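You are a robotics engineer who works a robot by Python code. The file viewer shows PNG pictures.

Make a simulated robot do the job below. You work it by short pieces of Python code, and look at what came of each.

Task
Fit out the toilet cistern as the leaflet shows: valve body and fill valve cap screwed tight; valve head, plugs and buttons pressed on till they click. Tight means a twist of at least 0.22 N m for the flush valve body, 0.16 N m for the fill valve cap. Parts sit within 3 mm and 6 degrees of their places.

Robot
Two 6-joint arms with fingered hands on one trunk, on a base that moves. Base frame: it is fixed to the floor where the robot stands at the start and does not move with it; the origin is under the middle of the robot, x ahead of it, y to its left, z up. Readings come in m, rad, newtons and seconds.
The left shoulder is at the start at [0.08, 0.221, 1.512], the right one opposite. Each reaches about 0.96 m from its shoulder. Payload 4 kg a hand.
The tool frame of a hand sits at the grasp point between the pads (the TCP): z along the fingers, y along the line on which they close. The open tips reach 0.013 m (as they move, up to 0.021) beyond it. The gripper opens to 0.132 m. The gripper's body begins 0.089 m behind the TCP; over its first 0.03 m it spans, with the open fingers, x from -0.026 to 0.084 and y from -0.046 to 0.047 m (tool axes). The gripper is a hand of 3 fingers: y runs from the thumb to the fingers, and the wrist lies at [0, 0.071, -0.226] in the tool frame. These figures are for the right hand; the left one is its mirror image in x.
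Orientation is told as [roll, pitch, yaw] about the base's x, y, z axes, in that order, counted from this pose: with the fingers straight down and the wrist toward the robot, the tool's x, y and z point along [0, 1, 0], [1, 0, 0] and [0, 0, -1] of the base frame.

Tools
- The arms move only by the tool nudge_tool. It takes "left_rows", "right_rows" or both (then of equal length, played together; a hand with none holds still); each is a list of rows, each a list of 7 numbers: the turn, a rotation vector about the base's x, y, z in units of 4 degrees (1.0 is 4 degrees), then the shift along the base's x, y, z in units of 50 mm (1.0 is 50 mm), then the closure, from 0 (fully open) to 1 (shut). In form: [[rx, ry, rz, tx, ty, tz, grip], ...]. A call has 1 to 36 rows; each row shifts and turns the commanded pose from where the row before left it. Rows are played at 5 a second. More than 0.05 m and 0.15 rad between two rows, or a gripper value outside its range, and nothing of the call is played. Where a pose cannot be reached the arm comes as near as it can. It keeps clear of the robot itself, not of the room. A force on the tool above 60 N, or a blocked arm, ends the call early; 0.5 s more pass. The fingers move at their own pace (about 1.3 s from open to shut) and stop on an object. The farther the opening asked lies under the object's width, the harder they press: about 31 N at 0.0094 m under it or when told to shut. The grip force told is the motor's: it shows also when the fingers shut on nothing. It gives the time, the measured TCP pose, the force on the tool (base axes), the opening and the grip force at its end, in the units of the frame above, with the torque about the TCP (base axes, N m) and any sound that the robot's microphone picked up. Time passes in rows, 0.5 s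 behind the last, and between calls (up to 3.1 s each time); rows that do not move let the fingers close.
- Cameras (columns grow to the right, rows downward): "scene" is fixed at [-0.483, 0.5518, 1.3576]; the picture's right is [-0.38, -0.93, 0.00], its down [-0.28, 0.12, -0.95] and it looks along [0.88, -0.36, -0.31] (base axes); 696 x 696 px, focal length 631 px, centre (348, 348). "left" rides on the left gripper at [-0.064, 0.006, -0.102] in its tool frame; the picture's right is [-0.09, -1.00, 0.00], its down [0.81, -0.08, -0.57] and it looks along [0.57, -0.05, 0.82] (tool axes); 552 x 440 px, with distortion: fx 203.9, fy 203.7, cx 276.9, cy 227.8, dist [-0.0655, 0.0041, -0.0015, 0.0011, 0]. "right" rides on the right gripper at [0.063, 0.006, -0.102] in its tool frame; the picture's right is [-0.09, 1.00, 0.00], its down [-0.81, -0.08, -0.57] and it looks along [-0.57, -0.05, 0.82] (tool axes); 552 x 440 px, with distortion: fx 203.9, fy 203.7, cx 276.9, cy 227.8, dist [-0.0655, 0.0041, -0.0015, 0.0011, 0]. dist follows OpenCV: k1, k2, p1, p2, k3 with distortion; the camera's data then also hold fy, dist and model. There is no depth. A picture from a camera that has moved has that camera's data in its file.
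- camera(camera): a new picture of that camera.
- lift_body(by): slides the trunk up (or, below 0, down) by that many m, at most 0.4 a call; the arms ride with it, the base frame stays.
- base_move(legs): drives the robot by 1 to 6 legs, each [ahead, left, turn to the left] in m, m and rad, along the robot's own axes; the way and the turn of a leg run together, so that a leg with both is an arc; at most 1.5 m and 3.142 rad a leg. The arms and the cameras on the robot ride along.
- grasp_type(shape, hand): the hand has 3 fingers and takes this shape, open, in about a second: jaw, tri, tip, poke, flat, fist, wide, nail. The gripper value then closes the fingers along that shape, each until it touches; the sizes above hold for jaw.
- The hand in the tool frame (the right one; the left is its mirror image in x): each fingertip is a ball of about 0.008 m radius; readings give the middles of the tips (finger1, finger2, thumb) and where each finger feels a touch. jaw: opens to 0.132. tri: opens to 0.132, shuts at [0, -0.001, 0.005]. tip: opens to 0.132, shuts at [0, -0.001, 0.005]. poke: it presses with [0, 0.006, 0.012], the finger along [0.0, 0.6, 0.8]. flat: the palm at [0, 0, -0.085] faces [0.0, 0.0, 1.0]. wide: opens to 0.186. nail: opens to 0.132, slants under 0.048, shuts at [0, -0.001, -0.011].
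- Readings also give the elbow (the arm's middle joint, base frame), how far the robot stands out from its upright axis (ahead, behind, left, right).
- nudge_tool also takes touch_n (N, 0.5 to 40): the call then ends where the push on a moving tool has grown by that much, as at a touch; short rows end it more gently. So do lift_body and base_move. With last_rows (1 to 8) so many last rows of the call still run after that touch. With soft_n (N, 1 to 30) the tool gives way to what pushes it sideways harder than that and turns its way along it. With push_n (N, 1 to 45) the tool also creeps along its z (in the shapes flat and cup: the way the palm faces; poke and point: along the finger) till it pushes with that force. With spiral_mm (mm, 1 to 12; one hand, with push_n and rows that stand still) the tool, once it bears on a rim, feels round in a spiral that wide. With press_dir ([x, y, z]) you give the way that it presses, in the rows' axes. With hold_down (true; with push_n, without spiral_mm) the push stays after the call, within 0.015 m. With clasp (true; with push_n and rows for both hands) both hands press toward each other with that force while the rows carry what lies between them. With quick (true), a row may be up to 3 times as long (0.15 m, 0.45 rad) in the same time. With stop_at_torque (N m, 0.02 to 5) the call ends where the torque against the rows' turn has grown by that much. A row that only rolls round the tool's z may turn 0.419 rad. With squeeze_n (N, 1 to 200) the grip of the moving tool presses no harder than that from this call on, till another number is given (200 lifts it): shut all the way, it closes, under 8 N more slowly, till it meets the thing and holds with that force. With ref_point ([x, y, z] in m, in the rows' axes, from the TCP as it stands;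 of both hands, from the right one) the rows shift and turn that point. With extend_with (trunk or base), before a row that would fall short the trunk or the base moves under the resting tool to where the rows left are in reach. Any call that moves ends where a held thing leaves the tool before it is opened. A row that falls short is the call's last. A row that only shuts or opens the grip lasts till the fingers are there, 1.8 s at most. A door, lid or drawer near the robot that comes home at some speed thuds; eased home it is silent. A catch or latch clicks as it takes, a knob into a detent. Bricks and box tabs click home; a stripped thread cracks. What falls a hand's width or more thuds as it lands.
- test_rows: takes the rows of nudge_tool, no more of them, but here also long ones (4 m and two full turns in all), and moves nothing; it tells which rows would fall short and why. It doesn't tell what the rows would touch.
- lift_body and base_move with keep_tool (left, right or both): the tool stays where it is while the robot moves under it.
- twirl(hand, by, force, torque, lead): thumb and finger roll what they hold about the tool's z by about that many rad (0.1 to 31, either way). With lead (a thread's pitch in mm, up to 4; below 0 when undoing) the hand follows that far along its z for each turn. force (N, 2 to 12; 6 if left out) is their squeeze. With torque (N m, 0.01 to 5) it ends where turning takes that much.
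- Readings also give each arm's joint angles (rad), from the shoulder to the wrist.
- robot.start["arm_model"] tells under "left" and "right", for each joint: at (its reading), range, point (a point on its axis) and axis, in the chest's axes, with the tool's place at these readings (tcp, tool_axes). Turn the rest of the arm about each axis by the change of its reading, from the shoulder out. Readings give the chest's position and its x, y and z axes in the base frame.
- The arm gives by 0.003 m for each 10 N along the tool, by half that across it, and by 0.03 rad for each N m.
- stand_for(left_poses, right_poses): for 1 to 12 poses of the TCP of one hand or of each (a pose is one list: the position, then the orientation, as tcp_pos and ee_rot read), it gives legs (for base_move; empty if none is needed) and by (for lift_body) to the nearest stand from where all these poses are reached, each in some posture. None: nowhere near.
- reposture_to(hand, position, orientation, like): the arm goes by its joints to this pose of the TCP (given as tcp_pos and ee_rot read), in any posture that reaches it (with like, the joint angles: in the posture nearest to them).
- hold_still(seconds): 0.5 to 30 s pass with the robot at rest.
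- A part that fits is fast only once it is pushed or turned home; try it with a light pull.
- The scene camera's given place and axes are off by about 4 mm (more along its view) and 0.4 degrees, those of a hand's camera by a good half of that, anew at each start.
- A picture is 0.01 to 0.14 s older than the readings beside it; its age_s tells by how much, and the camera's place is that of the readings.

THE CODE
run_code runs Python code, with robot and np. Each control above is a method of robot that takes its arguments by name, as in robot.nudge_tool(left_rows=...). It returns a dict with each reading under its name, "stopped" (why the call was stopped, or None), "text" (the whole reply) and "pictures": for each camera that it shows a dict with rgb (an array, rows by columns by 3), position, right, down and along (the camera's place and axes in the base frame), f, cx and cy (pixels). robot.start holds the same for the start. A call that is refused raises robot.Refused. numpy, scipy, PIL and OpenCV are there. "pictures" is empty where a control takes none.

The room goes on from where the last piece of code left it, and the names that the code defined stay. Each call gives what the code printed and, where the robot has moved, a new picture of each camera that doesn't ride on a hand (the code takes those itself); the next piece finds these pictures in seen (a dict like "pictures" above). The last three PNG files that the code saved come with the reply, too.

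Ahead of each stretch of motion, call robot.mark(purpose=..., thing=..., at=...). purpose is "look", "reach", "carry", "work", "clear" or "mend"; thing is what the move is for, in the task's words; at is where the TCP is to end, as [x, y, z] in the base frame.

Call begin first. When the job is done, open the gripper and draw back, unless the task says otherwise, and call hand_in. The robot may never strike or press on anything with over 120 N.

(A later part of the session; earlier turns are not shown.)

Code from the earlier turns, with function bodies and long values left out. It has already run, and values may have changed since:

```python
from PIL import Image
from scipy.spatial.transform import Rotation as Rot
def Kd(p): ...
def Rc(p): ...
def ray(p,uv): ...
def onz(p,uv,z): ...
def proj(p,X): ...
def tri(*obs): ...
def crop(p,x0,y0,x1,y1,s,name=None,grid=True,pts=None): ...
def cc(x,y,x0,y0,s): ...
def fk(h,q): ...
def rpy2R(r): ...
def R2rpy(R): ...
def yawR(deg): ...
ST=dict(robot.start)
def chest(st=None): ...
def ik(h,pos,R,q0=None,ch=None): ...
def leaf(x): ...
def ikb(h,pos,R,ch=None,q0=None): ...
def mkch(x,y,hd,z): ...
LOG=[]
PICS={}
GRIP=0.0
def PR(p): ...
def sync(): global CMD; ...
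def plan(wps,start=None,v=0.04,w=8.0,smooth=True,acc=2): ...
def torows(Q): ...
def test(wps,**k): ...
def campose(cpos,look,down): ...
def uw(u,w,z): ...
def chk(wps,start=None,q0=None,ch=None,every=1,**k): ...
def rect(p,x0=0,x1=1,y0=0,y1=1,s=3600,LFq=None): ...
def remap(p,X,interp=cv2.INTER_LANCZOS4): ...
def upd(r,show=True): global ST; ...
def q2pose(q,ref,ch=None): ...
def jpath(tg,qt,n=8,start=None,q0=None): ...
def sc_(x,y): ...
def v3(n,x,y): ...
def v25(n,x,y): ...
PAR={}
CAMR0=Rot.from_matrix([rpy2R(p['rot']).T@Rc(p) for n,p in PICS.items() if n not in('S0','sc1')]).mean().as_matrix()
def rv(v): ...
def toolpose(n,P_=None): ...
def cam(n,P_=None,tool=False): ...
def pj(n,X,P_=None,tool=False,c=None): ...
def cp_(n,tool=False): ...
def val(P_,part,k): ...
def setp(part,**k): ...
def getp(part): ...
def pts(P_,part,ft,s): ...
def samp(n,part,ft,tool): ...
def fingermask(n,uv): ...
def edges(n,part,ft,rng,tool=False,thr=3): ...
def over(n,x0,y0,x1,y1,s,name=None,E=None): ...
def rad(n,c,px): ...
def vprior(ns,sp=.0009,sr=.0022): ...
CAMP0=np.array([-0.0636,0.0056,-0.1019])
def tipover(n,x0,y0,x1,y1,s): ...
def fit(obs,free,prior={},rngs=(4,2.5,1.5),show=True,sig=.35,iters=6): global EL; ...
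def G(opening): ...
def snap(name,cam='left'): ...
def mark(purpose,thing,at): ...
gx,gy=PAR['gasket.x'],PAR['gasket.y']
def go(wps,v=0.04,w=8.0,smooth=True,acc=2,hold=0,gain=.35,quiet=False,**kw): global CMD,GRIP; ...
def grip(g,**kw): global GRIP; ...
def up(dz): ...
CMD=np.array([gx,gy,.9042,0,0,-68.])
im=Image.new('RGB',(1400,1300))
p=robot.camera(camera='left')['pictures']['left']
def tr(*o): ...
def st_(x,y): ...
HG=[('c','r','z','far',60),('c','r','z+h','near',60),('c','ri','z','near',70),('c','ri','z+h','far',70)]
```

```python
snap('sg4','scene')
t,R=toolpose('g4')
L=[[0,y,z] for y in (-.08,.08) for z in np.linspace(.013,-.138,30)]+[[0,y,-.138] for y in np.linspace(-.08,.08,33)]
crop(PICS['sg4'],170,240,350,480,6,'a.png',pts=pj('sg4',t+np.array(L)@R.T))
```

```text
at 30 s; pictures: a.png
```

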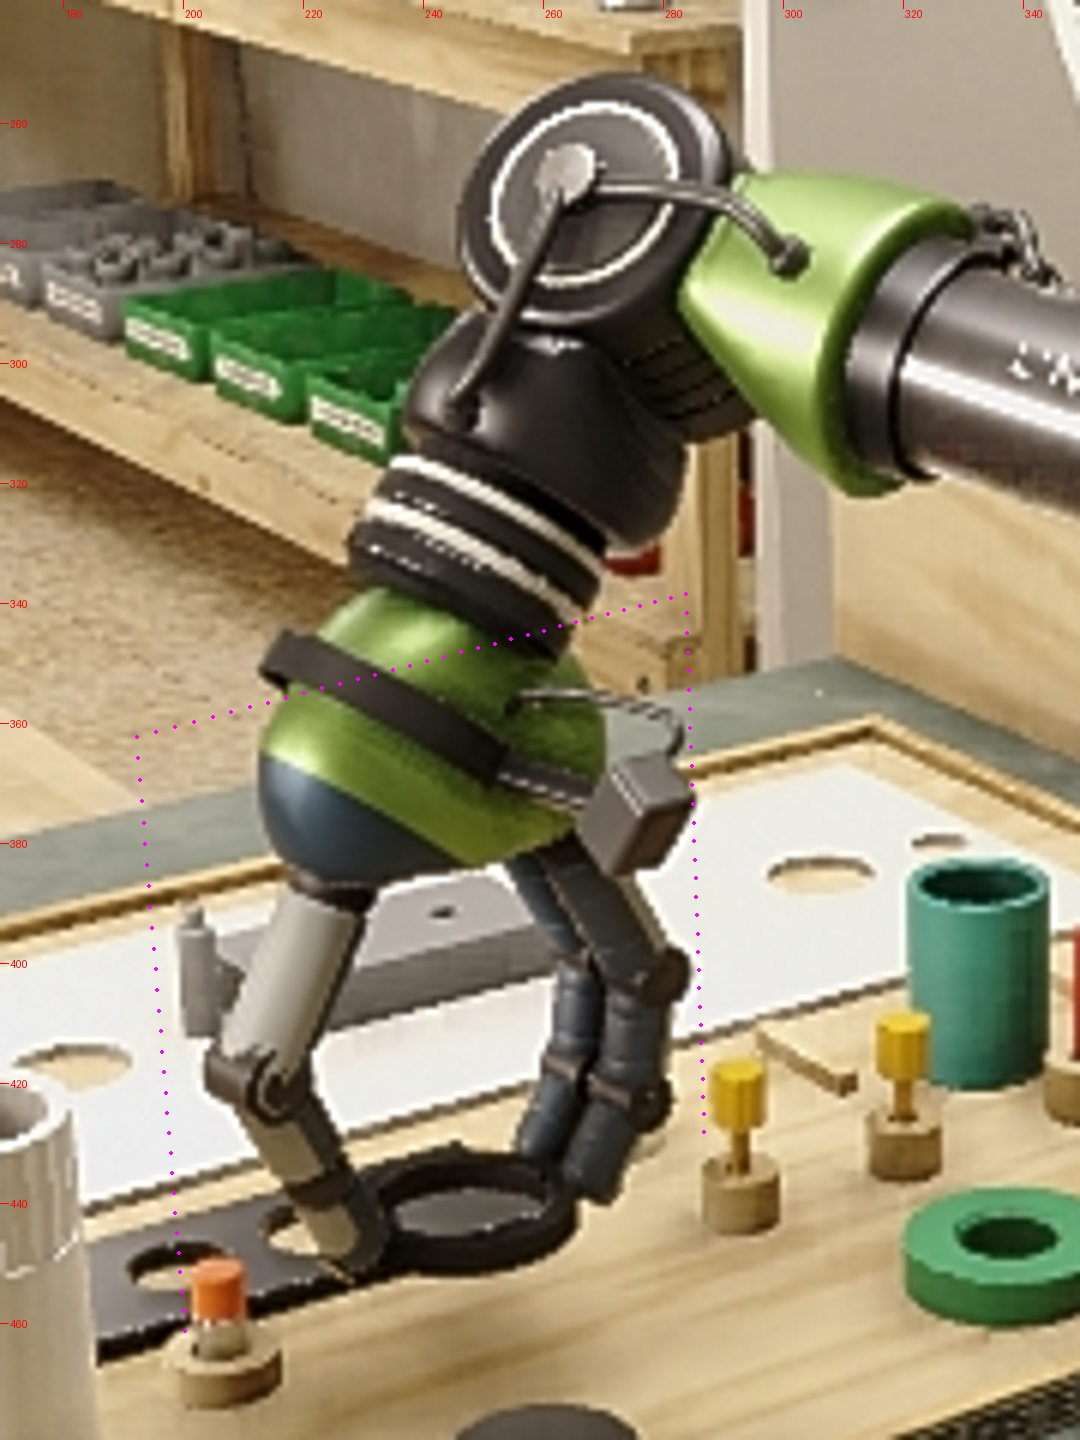

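```python
def snap(name,cam='left',g=.4):
    global CMD
    r=robot.camera(camera=cam);p=dict(r['pictures'][cam])
    p['tcp']=np.array(ST['left_tcp_pos']);p['rot']=np.array(ST['left_ee_rot']);p['tips']=np.array(ST['left_fingertips']);p['cmd']=CMD.copy()
    if cam=='left':
        R1=Rc(p)@CAMR0.T;t1=np.array(p['position'])-R1@CAMP0;R2=rpy2R(p['rot'])
        p['_Rt']=Rot.from_matrix([R1,R2]).mean().as_matrix();p['_t']=t1;p['t1']=t1
        print('  snap',name,'cam-derived - cmd',((t1-CMD[:3])*1e3).round(1),np.degrees(Rot.from_matrix(R1@PR(CMD).T).as_rotvec()).round(2))
        if np.linalg.norm(ST['left_force'])<3 and np.linalg.norm(t1-CMD[:3])<.004:
            p['_t']=.6*t1+.4*CMD[:3];CMD[:3]+=g*(t1-CMD[:3])
    for k in [k for k in PAR if k.startswith(f'v.{name}.')]: del PAR[k]
    PICS[name]=p;return p
go.__defaults__=(0.04,8.0,True,2,0,0.0,False)
TY=-162.6
def tk(s,t,z,c=(0.5625,-0.217)):
    a=np.radians(TY+180);return [c[0]+t*np.cos(a)+s*np.sin(a),c[1]+t*np.sin(a)-s*np.cos(a),z]  # s to the right along the tank, t ahead
wp=[[.39,.34,1.03,0,0,-80],[.45,.16,1.12,0,0,-125],tk(-.16,0,1.125)+[0,0,TY]]
chk(wp+[tk(.035,0,1.11),tk(.035,0,.92)]);t=robot.test_rows(left_rows=torows(plan(wp+[tk(.035,0,1.11),tk(.035,0,.92)])))['text'];print(t)
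if t.startswith('every'):
    go(wp);snap('t0');go([tk(.035,0,1.11)]);snap('t1')
    crop(PICS['t0'],0,0,552,440,3,'a.png');crop(PICS['t1'],0,0,552,440,3,'b.png')
```

```text
n 26 max err 0.0 q4 min 1.1 q6 min -1.75 q7 -2.66 -1.93 last [-0.88  0.44  0.    1.1  -0.59 -1.16 -2.08]
every row is in reach
left fingertips at the last pose, as now bent (base frame): [[0.537, -0.249, 0.913], [0.543, -0.272, 0.914], [0.605, -0.24, 0.915]]
t 33.6 pos [ 0.5154 -0.0637  1.1232] rpy [  -0.29   -0.23 -162.2 ] F [0.5, 0.3, 0.4] M [-0.02, -0.03, 0.04] open 0.0496 gf 9.9 | stopped: None | left joints allow a turn about the tool's z of: [0.349, -0.698]
   touch [[-0.0092, 0.0276, 0.0061], [0.0107, 0.0285, 0.0053], [0.0014, -0.0262, 0.0046]]
   err mm [ 0.7  0.6 -1.8] deg [0.2  0.31 0.4 ] q [-0.586, 0.208, 0.0, 2.084, -0.394, -1.691, -2.679] chest z 1.5127
  snap t0 cam-derived - cmd [ 0.3 -0.2 -1. ] [0.13 0.38 0.31]
t 36.2 pos [ 0.5734 -0.2496  1.1104] rpy [  -0.17   -0.11 -162.72] F [0.2, 0.5, -0.2] M [-0.01, -0.02, -0.01] open 0.0493 gf 10.5 | stopped: None | left joints allow a turn about the tool's z of: [0.698, -0.698]
   touch [[-0.009, 0.0284, 0.0062], [0.0106, 0.0296, 0.006], [0.0018, -0.0277, 0.0046]]
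   err mm [0.4 0.8 0.4] deg [ 0.13  0.16 -0.12] q [-0.887, 0.51, 0.0, 1.573, -0.543, -1.607, -2.368] chest z 1.5128
  snap t1 cam-derived - cmd [-0.2 -0.4  0.4] [ 0.18  0.14 -0.05]
at 36 s; pictures: scene, a.png, b.png
```

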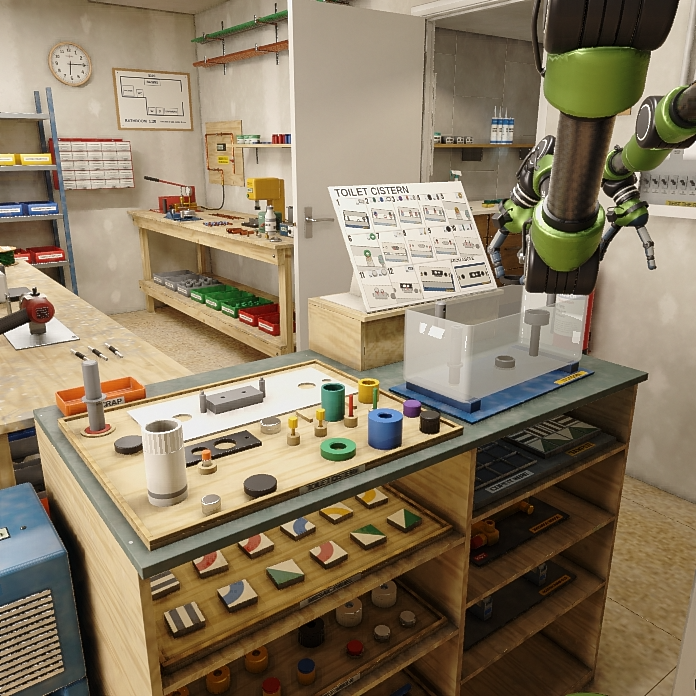

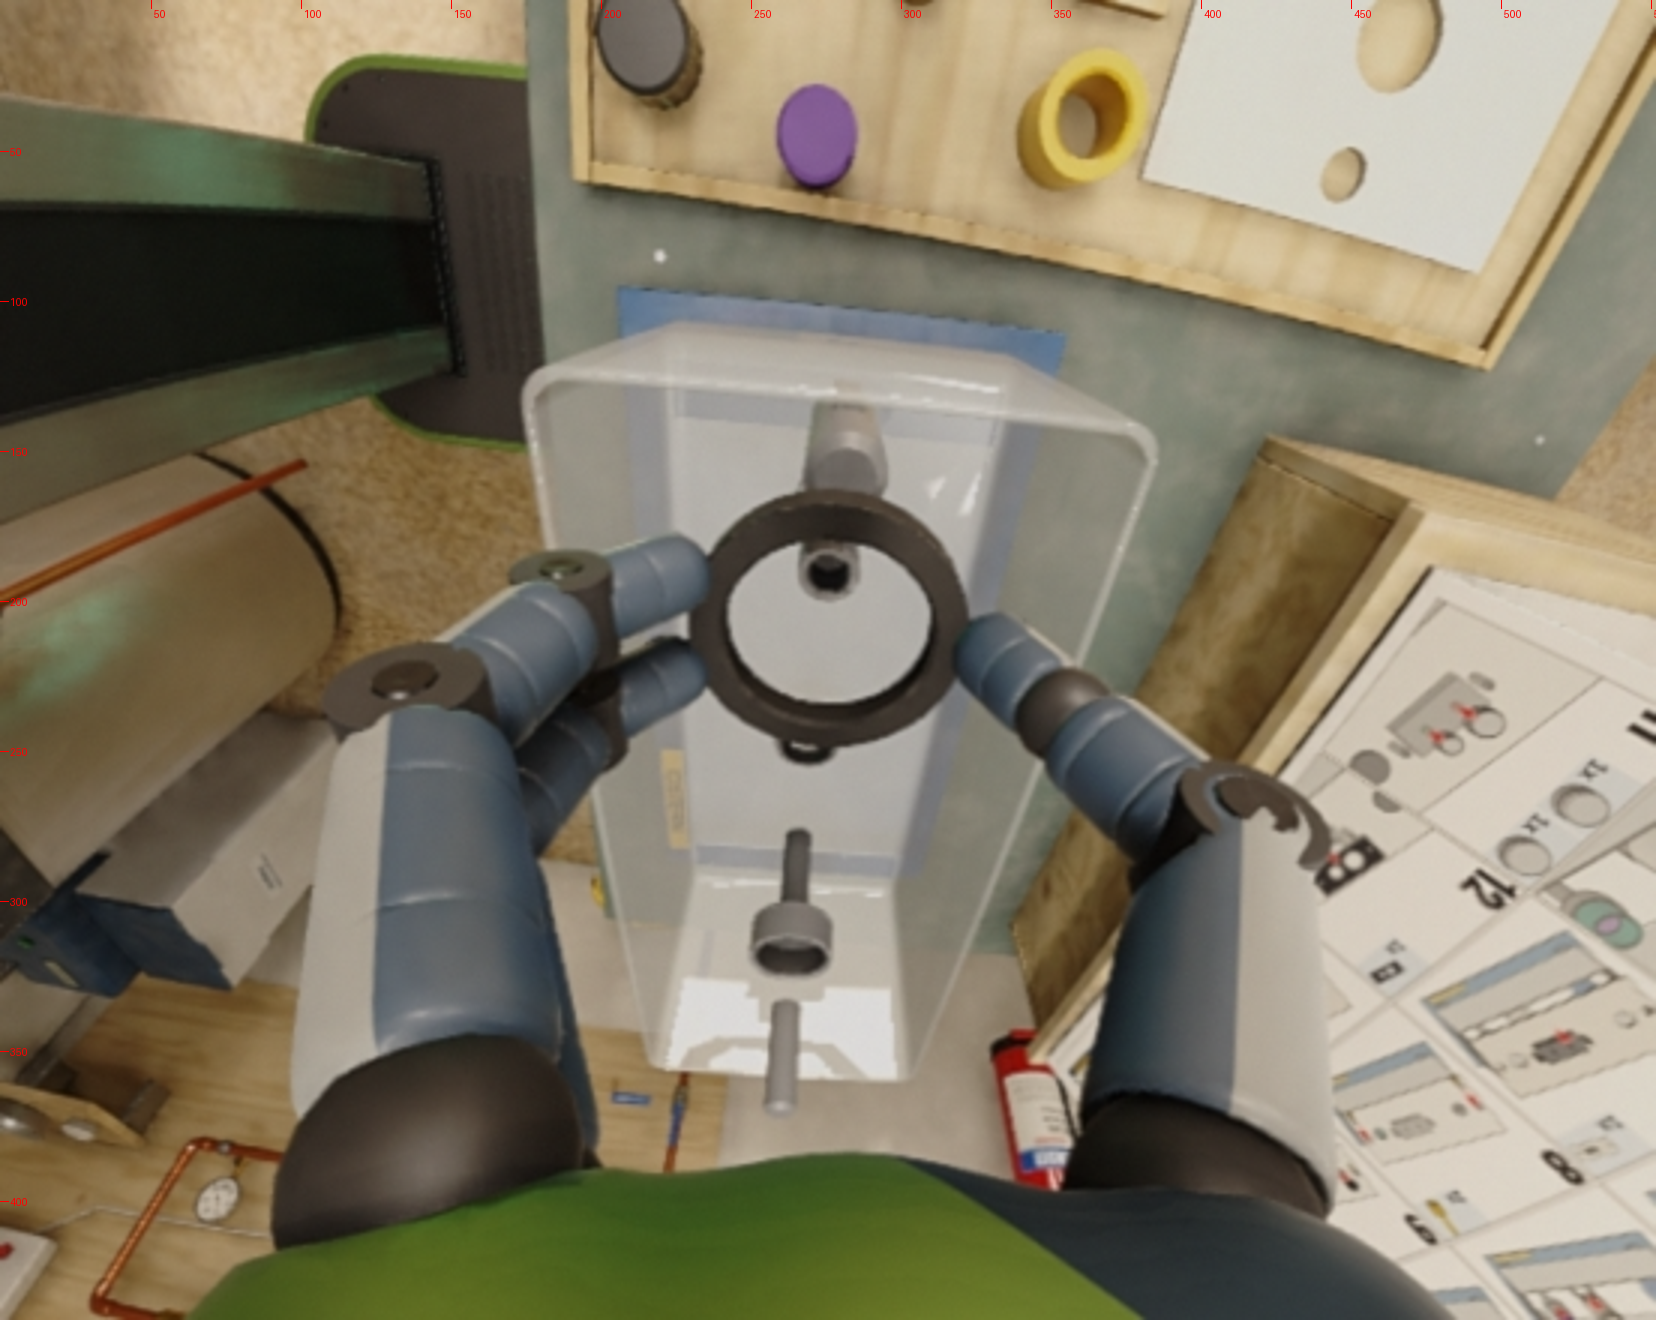

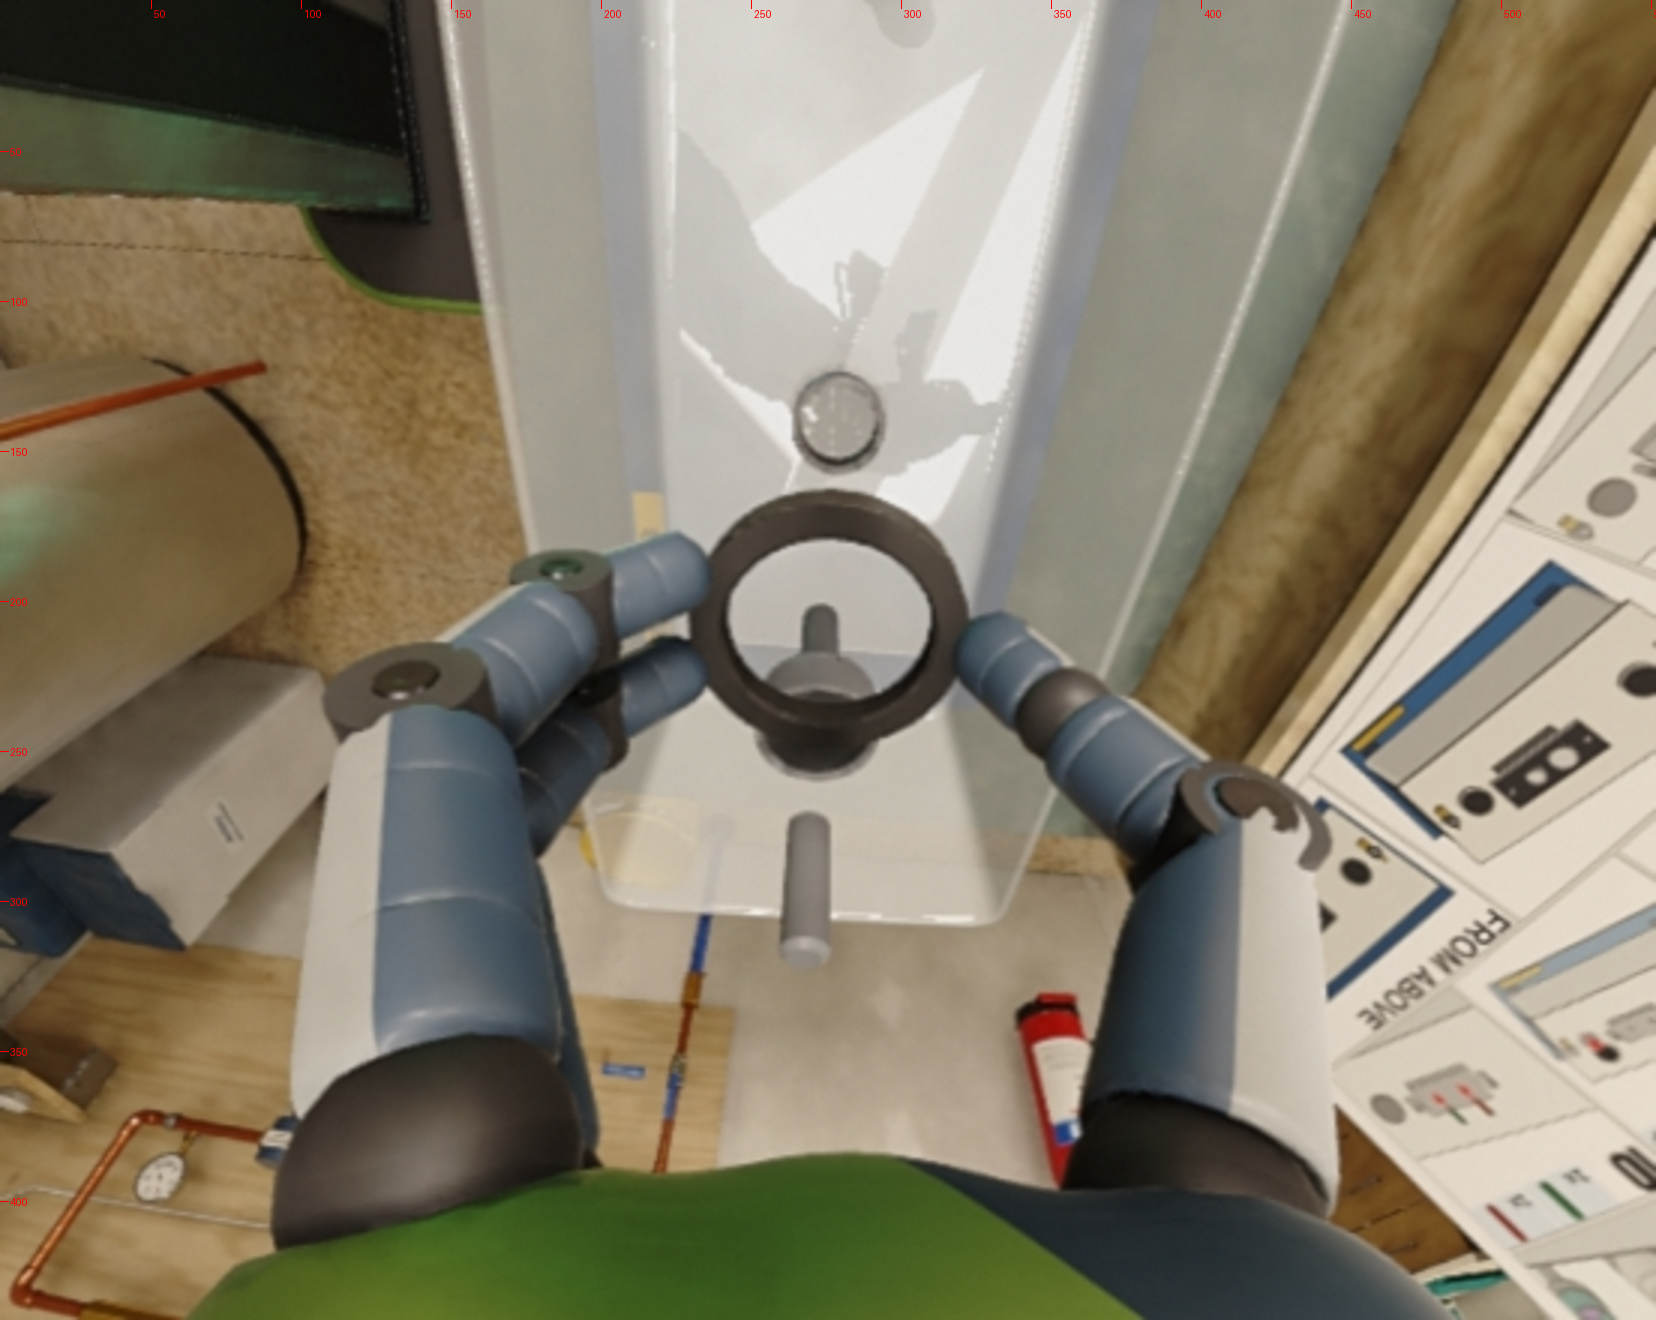

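```python
print('outlet top',tr(st_(875,655),v3('t1',839,425)))
print('cup',tr(st_(1102,326),v3('t0',791,953)))
print('pipe top',tr(st_(538,432),v3('t0',829,573)))
print('postR',tr(st_(1210,88),v3('t0',780,1104),v3('t1',804,951),v3('g0',170,1235)))
print('postL',tr(st_(423,262),v3('t0',846,470)))
print('cupfoot',tr(st_(1075,630),v3('t0',797,835),v3('t1',821,618)))
for n,px in [('FL',v3('t0',527,380)),('BL',v3('t0',1155,440)),('FR',v3('t1',610,905)),('BR',v3('t1',998,922))]: print(n,onz(cp_(px[0]),px[1],1.06))
im=Image.new('RGB',(1500,1200));im.paste(crop(PICS['t1'],250,110,310,170,12),(0,0));im.paste(crop(PICS['t0'],245,115,310,215,12),(720,0));im.save('a.png')
```

```text
outlet top (array([ 0.5727, -0.2452,  0.9283]), [0.0001, 0.0001])
cup (array([ 0.6037, -0.3435,  1.0141]), [0.0015, 0.0015])
pipe top (array([ 0.5232, -0.0892,  1.0288]), [0.0003, 0.0003])
postR (array([ 0.6191, -0.391 ,  1.0835]), [0.0011, 0.0014, 0.0009, 0.0007])
postL (array([ 0.5073, -0.0404,  1.085 ]), [0.0002, 0.0002])
cupfoot (array([ 0.6041, -0.3455,  0.914 ]), [0.0003, 0.0004, 0.0004])
FL [ 0.4265 -0.057   1.06  ]
BL [ 0.5819 -0.0065  1.06  ]
FR [ 0.5462 -0.4301  1.06  ]
BR [ 0.7013 -0.377   1.06  ]
at 36 s; pictures: a.png
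```

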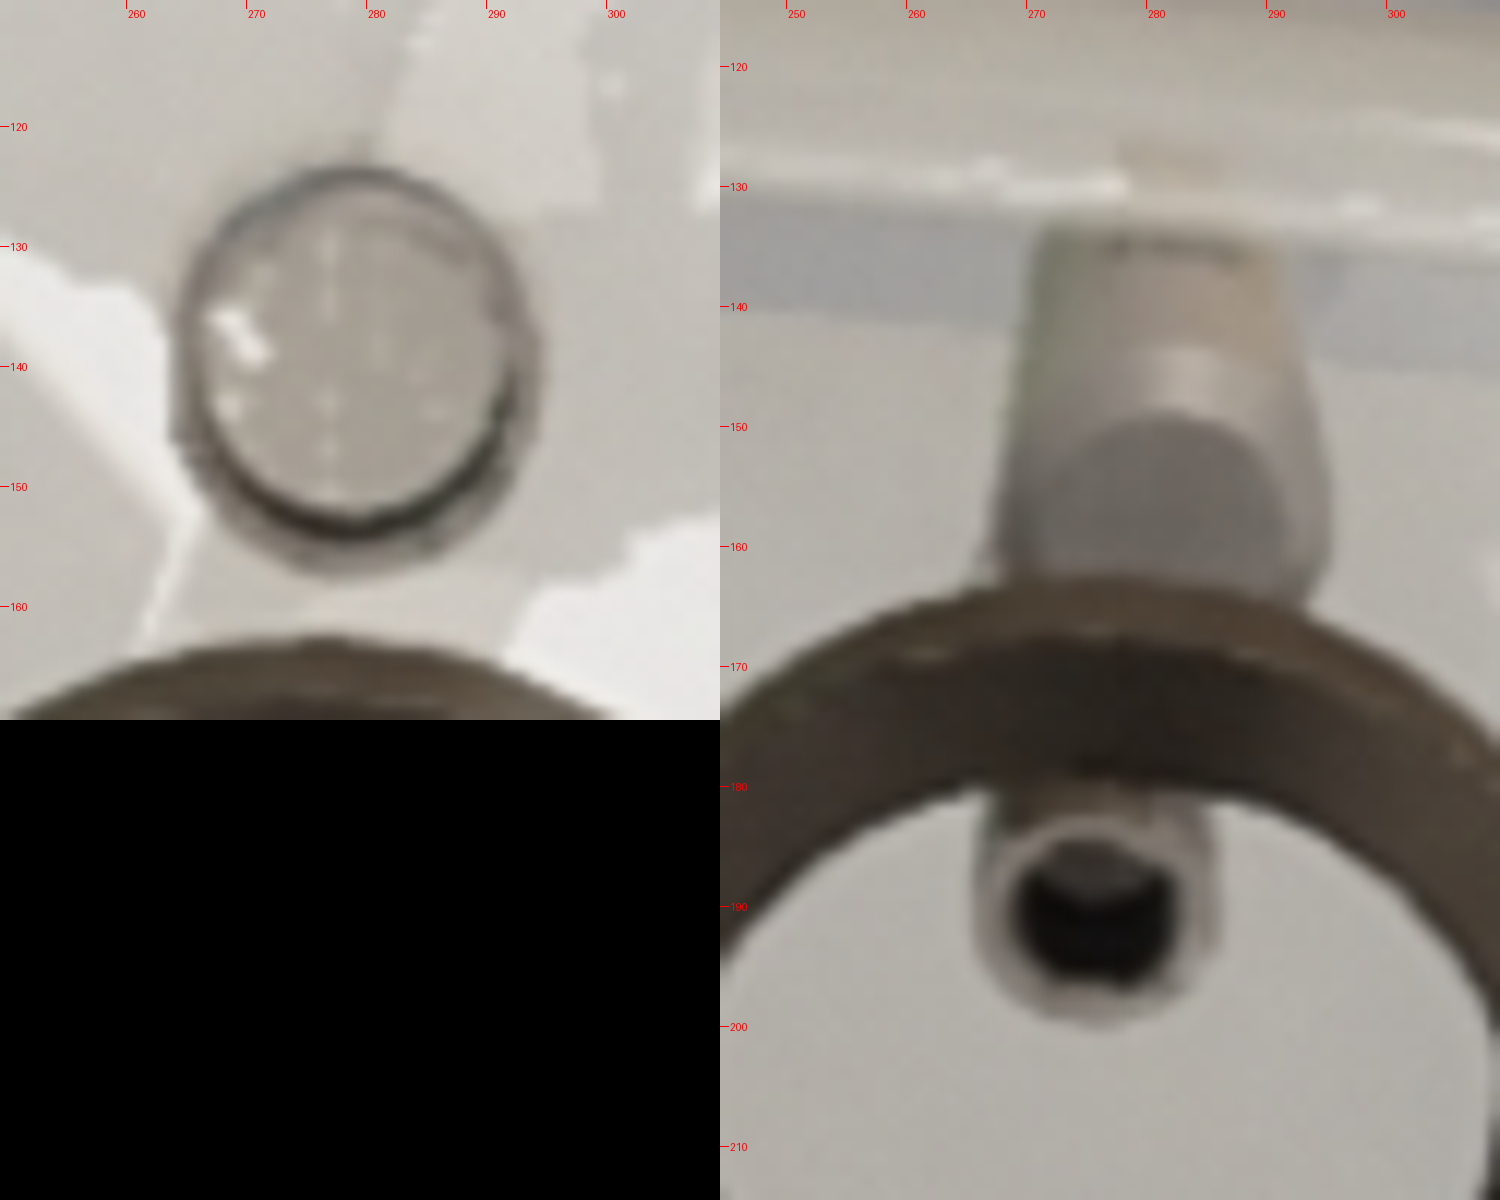

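```python
TY=-162.3
def tcp_for(X,off,rpy):
    return list(np.array(X,float)-rpy2R(np.radians(rpy))@np.array(off,float))+list(rpy)
setp('out',x=.5727,y=-.2452,z=.928,r=.0203,ri=.017);PAR['tank.z']=.912
T1=tcp_for([.5727,-.2452,.953],[.0004,.0015,.0133],[0,0,TY])
mark('carry','gasket (black ring)',[T1[0],T1[1],.926])
go([T1[:2]+[1.085]+T1[3:],T1],v=.025);snap('t2')
crop(PICS['t2'],190,110,370,270,8,'a.png',pts=np.vstack([pj('t2',pts(PAR,'out',('c','r',z),np.linspace(0,6.28,60))) for z in ('z','tank.z')]))
```

```text
t 38.4 pos [ 0.5739 -0.2445  0.9654] rpy [  -0.34   -0.06 -162.2 ] F [0.6, 0.3, -0.5] M [0.03, 0.0, -0.05] open 0.049 gf 10.0 | stopped: None | left joints allow a turn about the tool's z of: [0.698, -1.92]
   touch [[-0.0091, 0.0272, 0.0065], [0.0112, 0.0279, 0.0055], [0.0016, -0.0268, 0.0059]]
   err mm [-0.1 -0.1 -0.9] deg [0.31 0.16 0.1 ] q [-0.878, 0.421, 0.0, 1.281, -0.567, -1.285, -2.169] chest z 1.5128
  snap t2 cam-derived - cmd [ 0.7 -0.3 -1.3] [0.22 0.22 0.12]
at 38 s; pictures: scene, a.png
```

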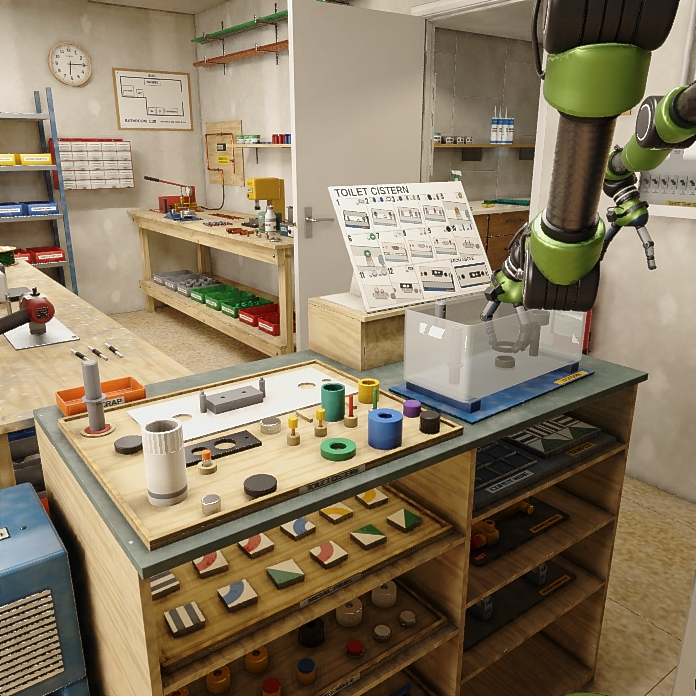

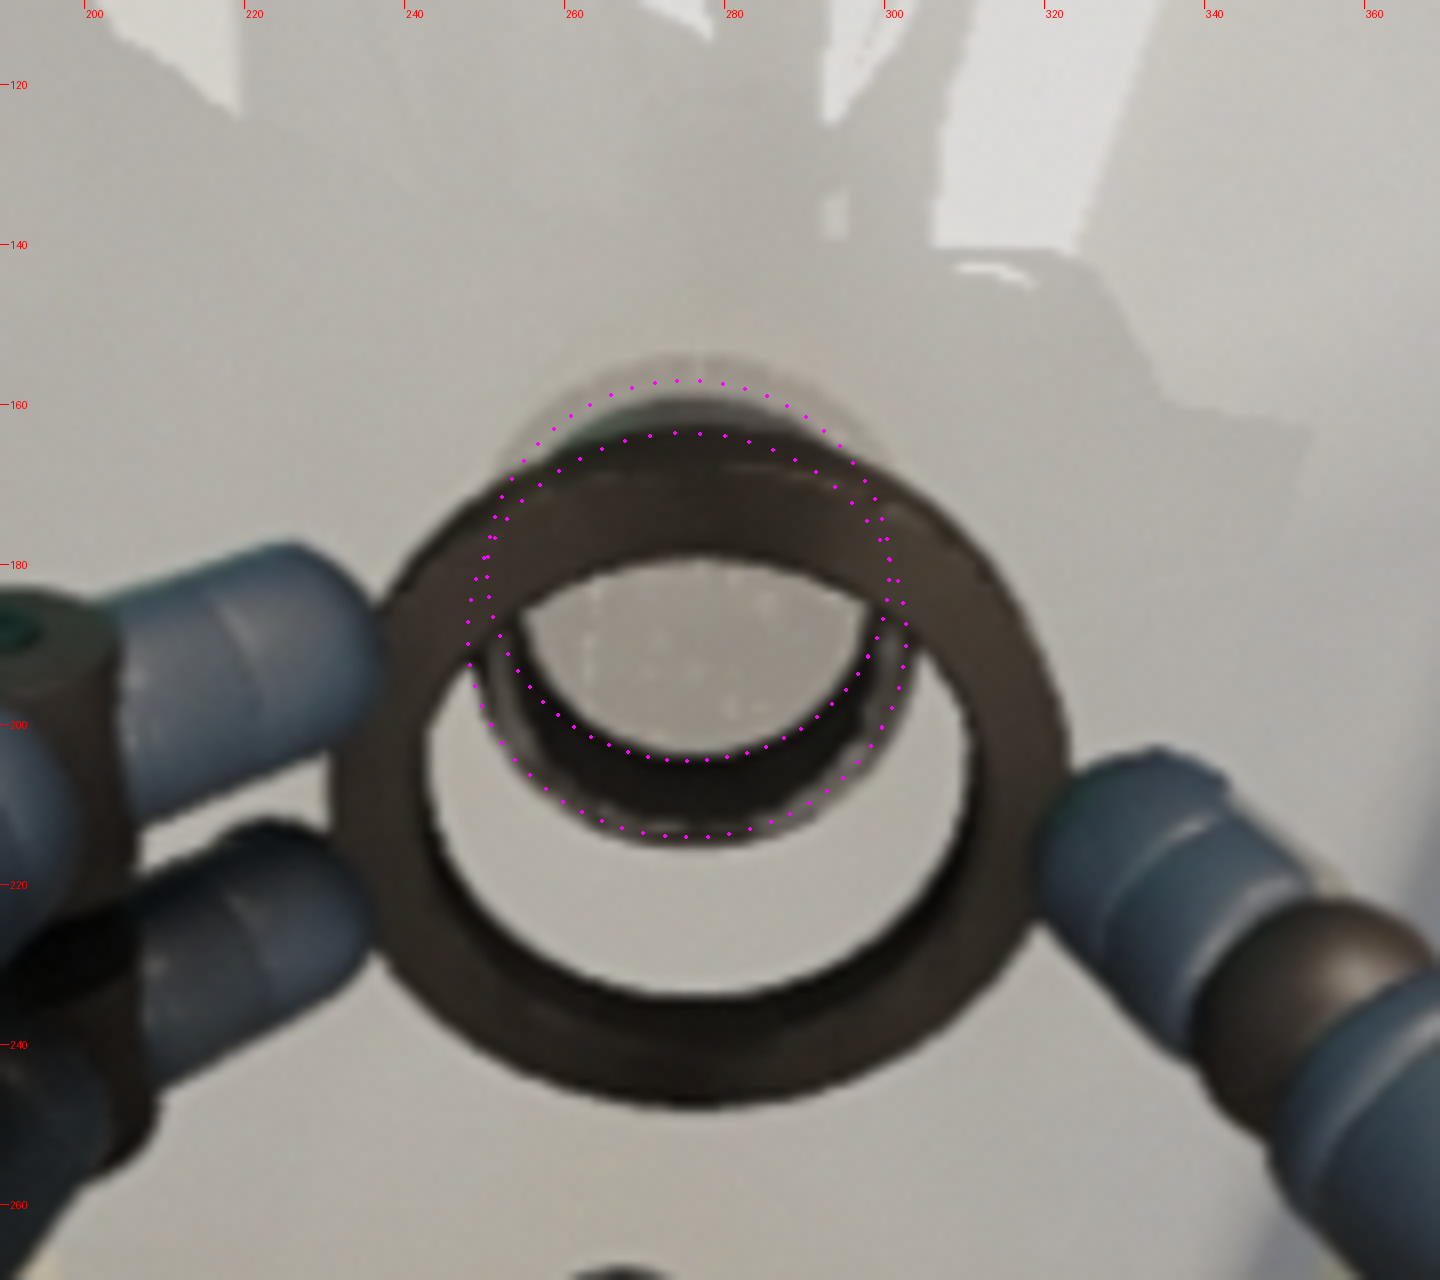

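```python
fit([('t2','hg',[('c','r','z','far',60),('c','r','z+h',(25,60)),('c','r','z+h',(-60,-25)),('c','ri','z','near',70),('c','ri','z+h','far',70)],True)],['hg.'+k for k in 'x y z'.split()],{'hg.tx':(0,.02),'hg.ty':(0,.02)},rngs=(3,2,1.5))
setp('out',z0=.913)
fit([('t2','out',[('c','r','z','far',80),('c','r','z0','near',30)]),('t1','out',[('c','r','z','far',85),('c','r','z0','near',85)]),('S0','out',[('c','r','z','far',85),('c','r','z0','near',85),('l','r','z','z0')])],['out.'+k for k in 'x y z r z0'.split()],{**vprior(['t1','t2'],.0006),'sc.0':(PAR['sc.0'],.001),'sc.1':(PAR['sc.1'],.001),'sc.2':(PAR['sc.2'],.001)},rngs=(3,2,1.5))
def intool(n,X): t,R=toolpose(n);return R.T@(np.array(X)-t)
print('outlet in tool',intool('t2',[PAR['out.x'],PAR['out.y'],PAR['out.z']]))
im=Image.new('RGB',(1500,900));im.paste(over('t2',230,140,330,250,8),(0,0));im.paste(over('t1',255,115,305,165,8),(800,0));im.paste(over('S0',485,345,525,375,14),(800,420));im.save('a.png')
```

```text
rms 0.2 n 142
  hg x=0.0008(0.2) y=0.0006(0.1) z=0.0064(0.3) tx=-0.0123(6.8) ty=0.0059(7.1)
rms 0.16 n 139
  out x=0.5735(0.5) y=-0.2464(0.6) z=0.9267(1.0) r=0.0210(0.2) z0=0.9137(1.2)
  v.t1 0=0.0004(0.5) 1=-0.0001(0.5) 2=-0.0000(0.6) 3=-0.0002(2.0) 4=-0.0011(2.0) 5=-0.0000(2.2)
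  v.t2 0=-0.0004(0.5) 1=0.0001(0.5) 2=0.0000(0.5) 3=0.0000(2.2) 4=0.0002(2.2) 5=-0.0000(2.2)
  sc 0=-0.0019(0.9) 1=-0.0006(0.7) 2=0.0034(0.9)
outlet in tool [0.002  0.001  0.0388]
at 38 s; pictures: a.png
```

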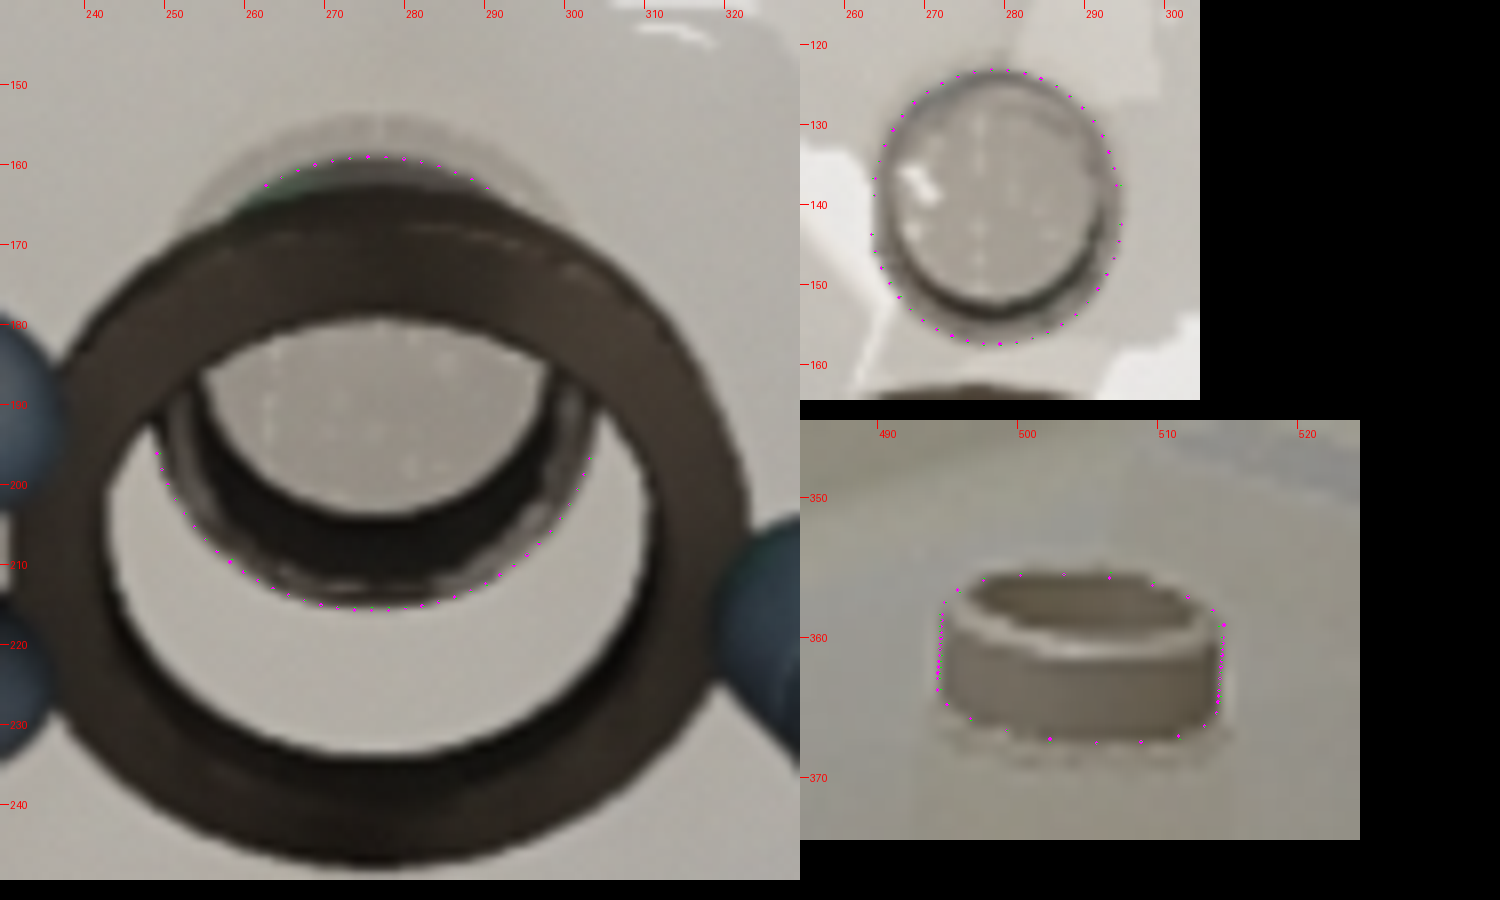

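```python
def rel(n,X,off):
    # commanded xy that puts the held point off over the world point X, from picture n
    t,R=toolpose(n);d=np.array(X)[:2]-(t+R@np.array(off))[:2];return list(CMD[:2]+d)
xy=rel('t2',[PAR['out.x'],PAR['out.y']],[.0006,.0007,.014]);print(xy,CMD)
go([xy+[.948],xy+[.922]],v=.005,acc=0,smooth=False,touch_n=3);snap('t3')
crop(PICS['t3'],190,130,370,280,8,'a.png')
```

```text
[np.float64(0.5743318842616869), np.float64(-0.24574838979912436)] [   0.5743   -0.2445    0.9658    0.        0.     -162.3   ]
t 40.8 pos [ 0.5747 -0.2439  0.9284] rpy [  -0.34    0.   -162.09] F [0.7, 0.7, 1.8] M [0.03, -0.07, 0.03] open 0.049 gf 10.3 | stopped: stopped in row 9 (left hand): the force on the tool changed by as much as was asked; the commanded pose now lies on the row's line, as far along as the tool got | left joints allow a turn about the tool's z of: [0.698, -1.396] stopped in row 9 (left hand): the force on the tool changed by as much as was asked; the commanded pose now lies on the row's line, as far along as the tool got
   touch [[-0.0087, 0.0268, 0.0053], [0.0106, 0.0282, 0.0045], [0.0009, -0.028, 0.0064]]
  snap t3 cam-derived - cmd [ 0.3  0.9 -0.3] [0.33 0.08 0.14]
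at 41 s; pictures: scene, a.png
```

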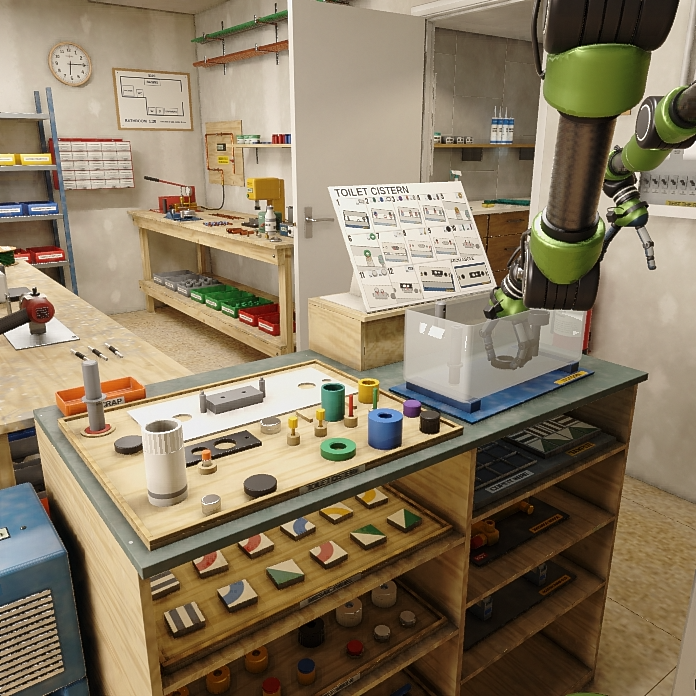

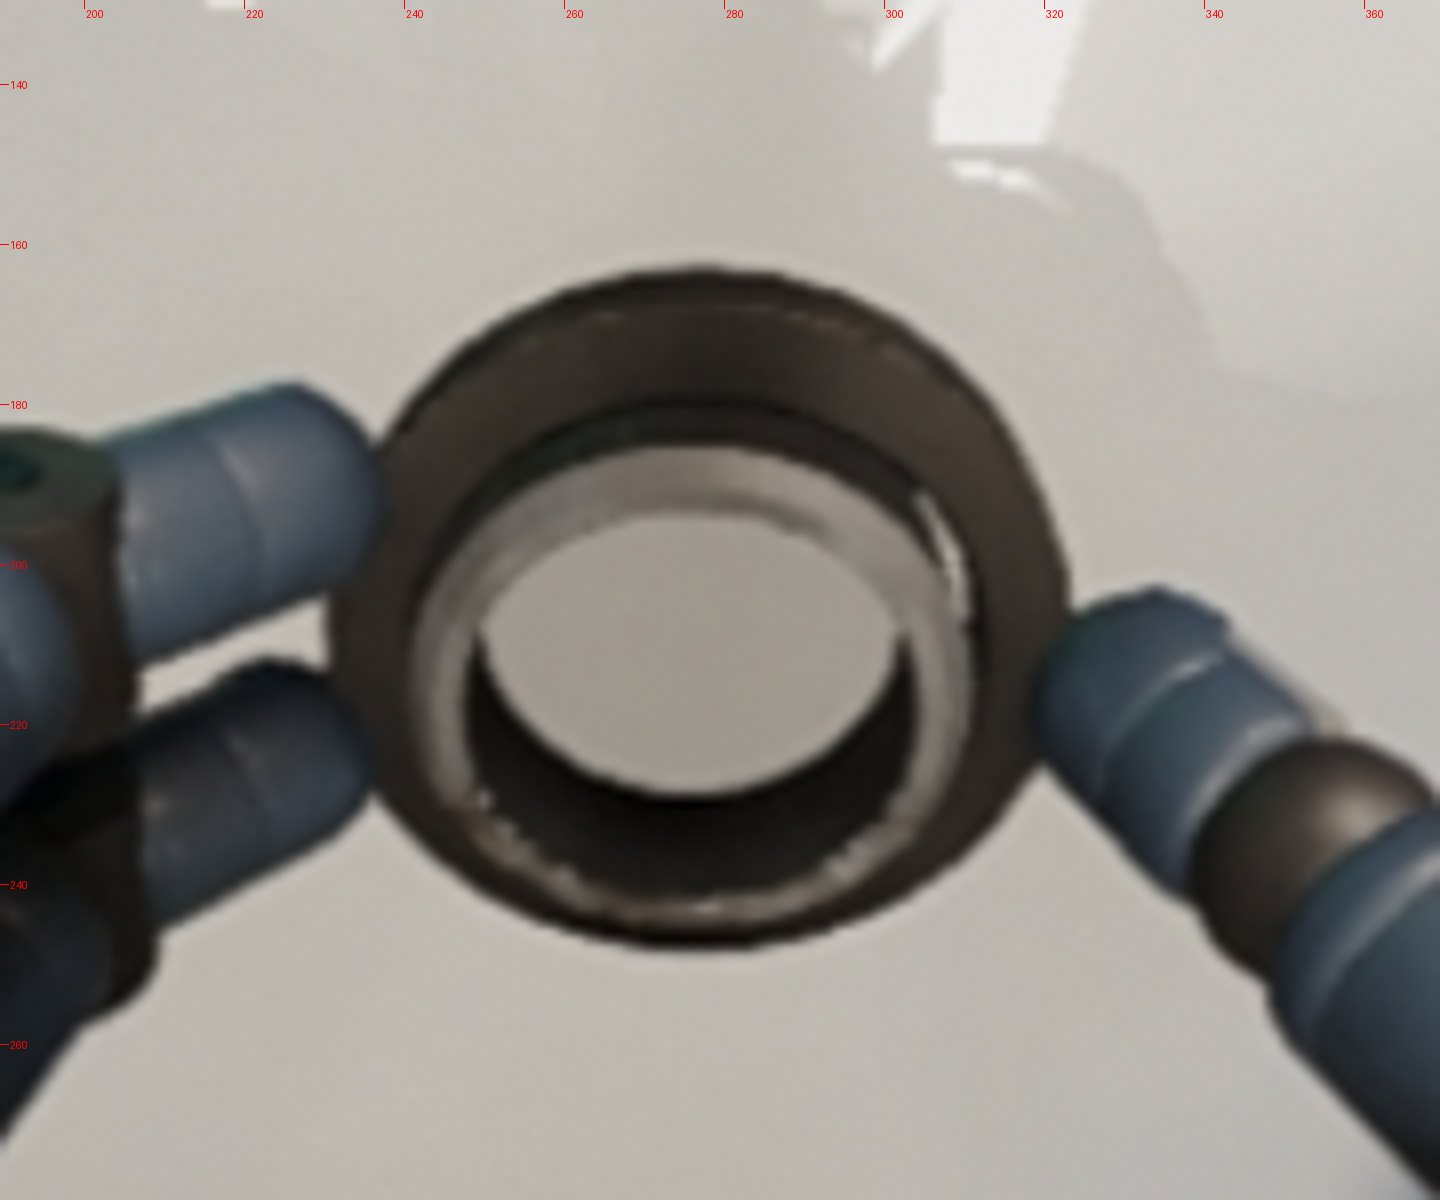

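```python
mark('clear','gasket (black ring)',[CMD[0],CMD[1],1.12])
go([up(.001)+[0,0,TY,G(.068)]],hold=2)
go([up(.12)],v=.035);snap('t4')
crop(PICS['t4'],150,60,410,380,4,'a.png')
def zat(n,uv,xy):
    o,v=ray(cp_(n),uv);t=((np.array(xy)-o[:2])@v[:2])/(v[:2]@v[:2]);return (o+v*t).round(4)
for y in (432,690,700,712,822): print(y,zat('S0',cc(525,y,380,265,7),(.5232,-.0892)))
for y in (326,408,630): print(y,zat('S0',cc(1100,y,380,265,7),(.604,-.345)))
```

```text
t 42.0 pos [ 0.5752 -0.244   0.9296] rpy [  -0.34   -0.06 -162.2 ] F [-0.5, 0.3, -0.1] M [-0.02, 0.02, -0.04] open 0.0696 gf 0.0 | stopped: None | left joints allow a turn about the tool's z of: [0.698, -1.396]
   err mm [0.7 1.4 0.3] deg [0.31 0.16 0.1 ] q [-0.878, 0.426, 0.0, 1.169, -0.586, -1.196, -2.108] chest z 1.5128
t 43.7 pos [ 0.5737 -0.2438  1.049 ] rpy [  -0.23   -0.06 -162.2 ] F [-0.3, 0.0, 0.0] M [-0.01, 0.01, 0.0] open 0.0697 gf 0.0 | stopped: None | left joints allow a turn about the tool's z of: [0.698, -1.047]
   err mm [-0.8  1.6 -0.3] deg [0.2  0.12 0.1 ] q [-0.88, 0.45, 0.0, 1.48, -0.545, -1.48, -2.292] chest z 1.5128
  snap t4 cam-derived - cmd [-2.  -0.2 -0.3] [0.14 0.11 0.08]
432 [ 0.5252 -0.086   1.0286]
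690 [ 0.5231 -0.0893  0.9532]
700 [ 0.523  -0.0894  0.9503]
712 [ 0.5229 -0.0896  0.9467]
822 [ 0.522  -0.091   0.9136]
326 [ 0.6044 -0.3445  1.015 ]
408 [ 0.6029 -0.3463  0.9885]
630 [ 0.5987 -0.3513  0.9151]
at 44 s; pictures: scene, a.png
```

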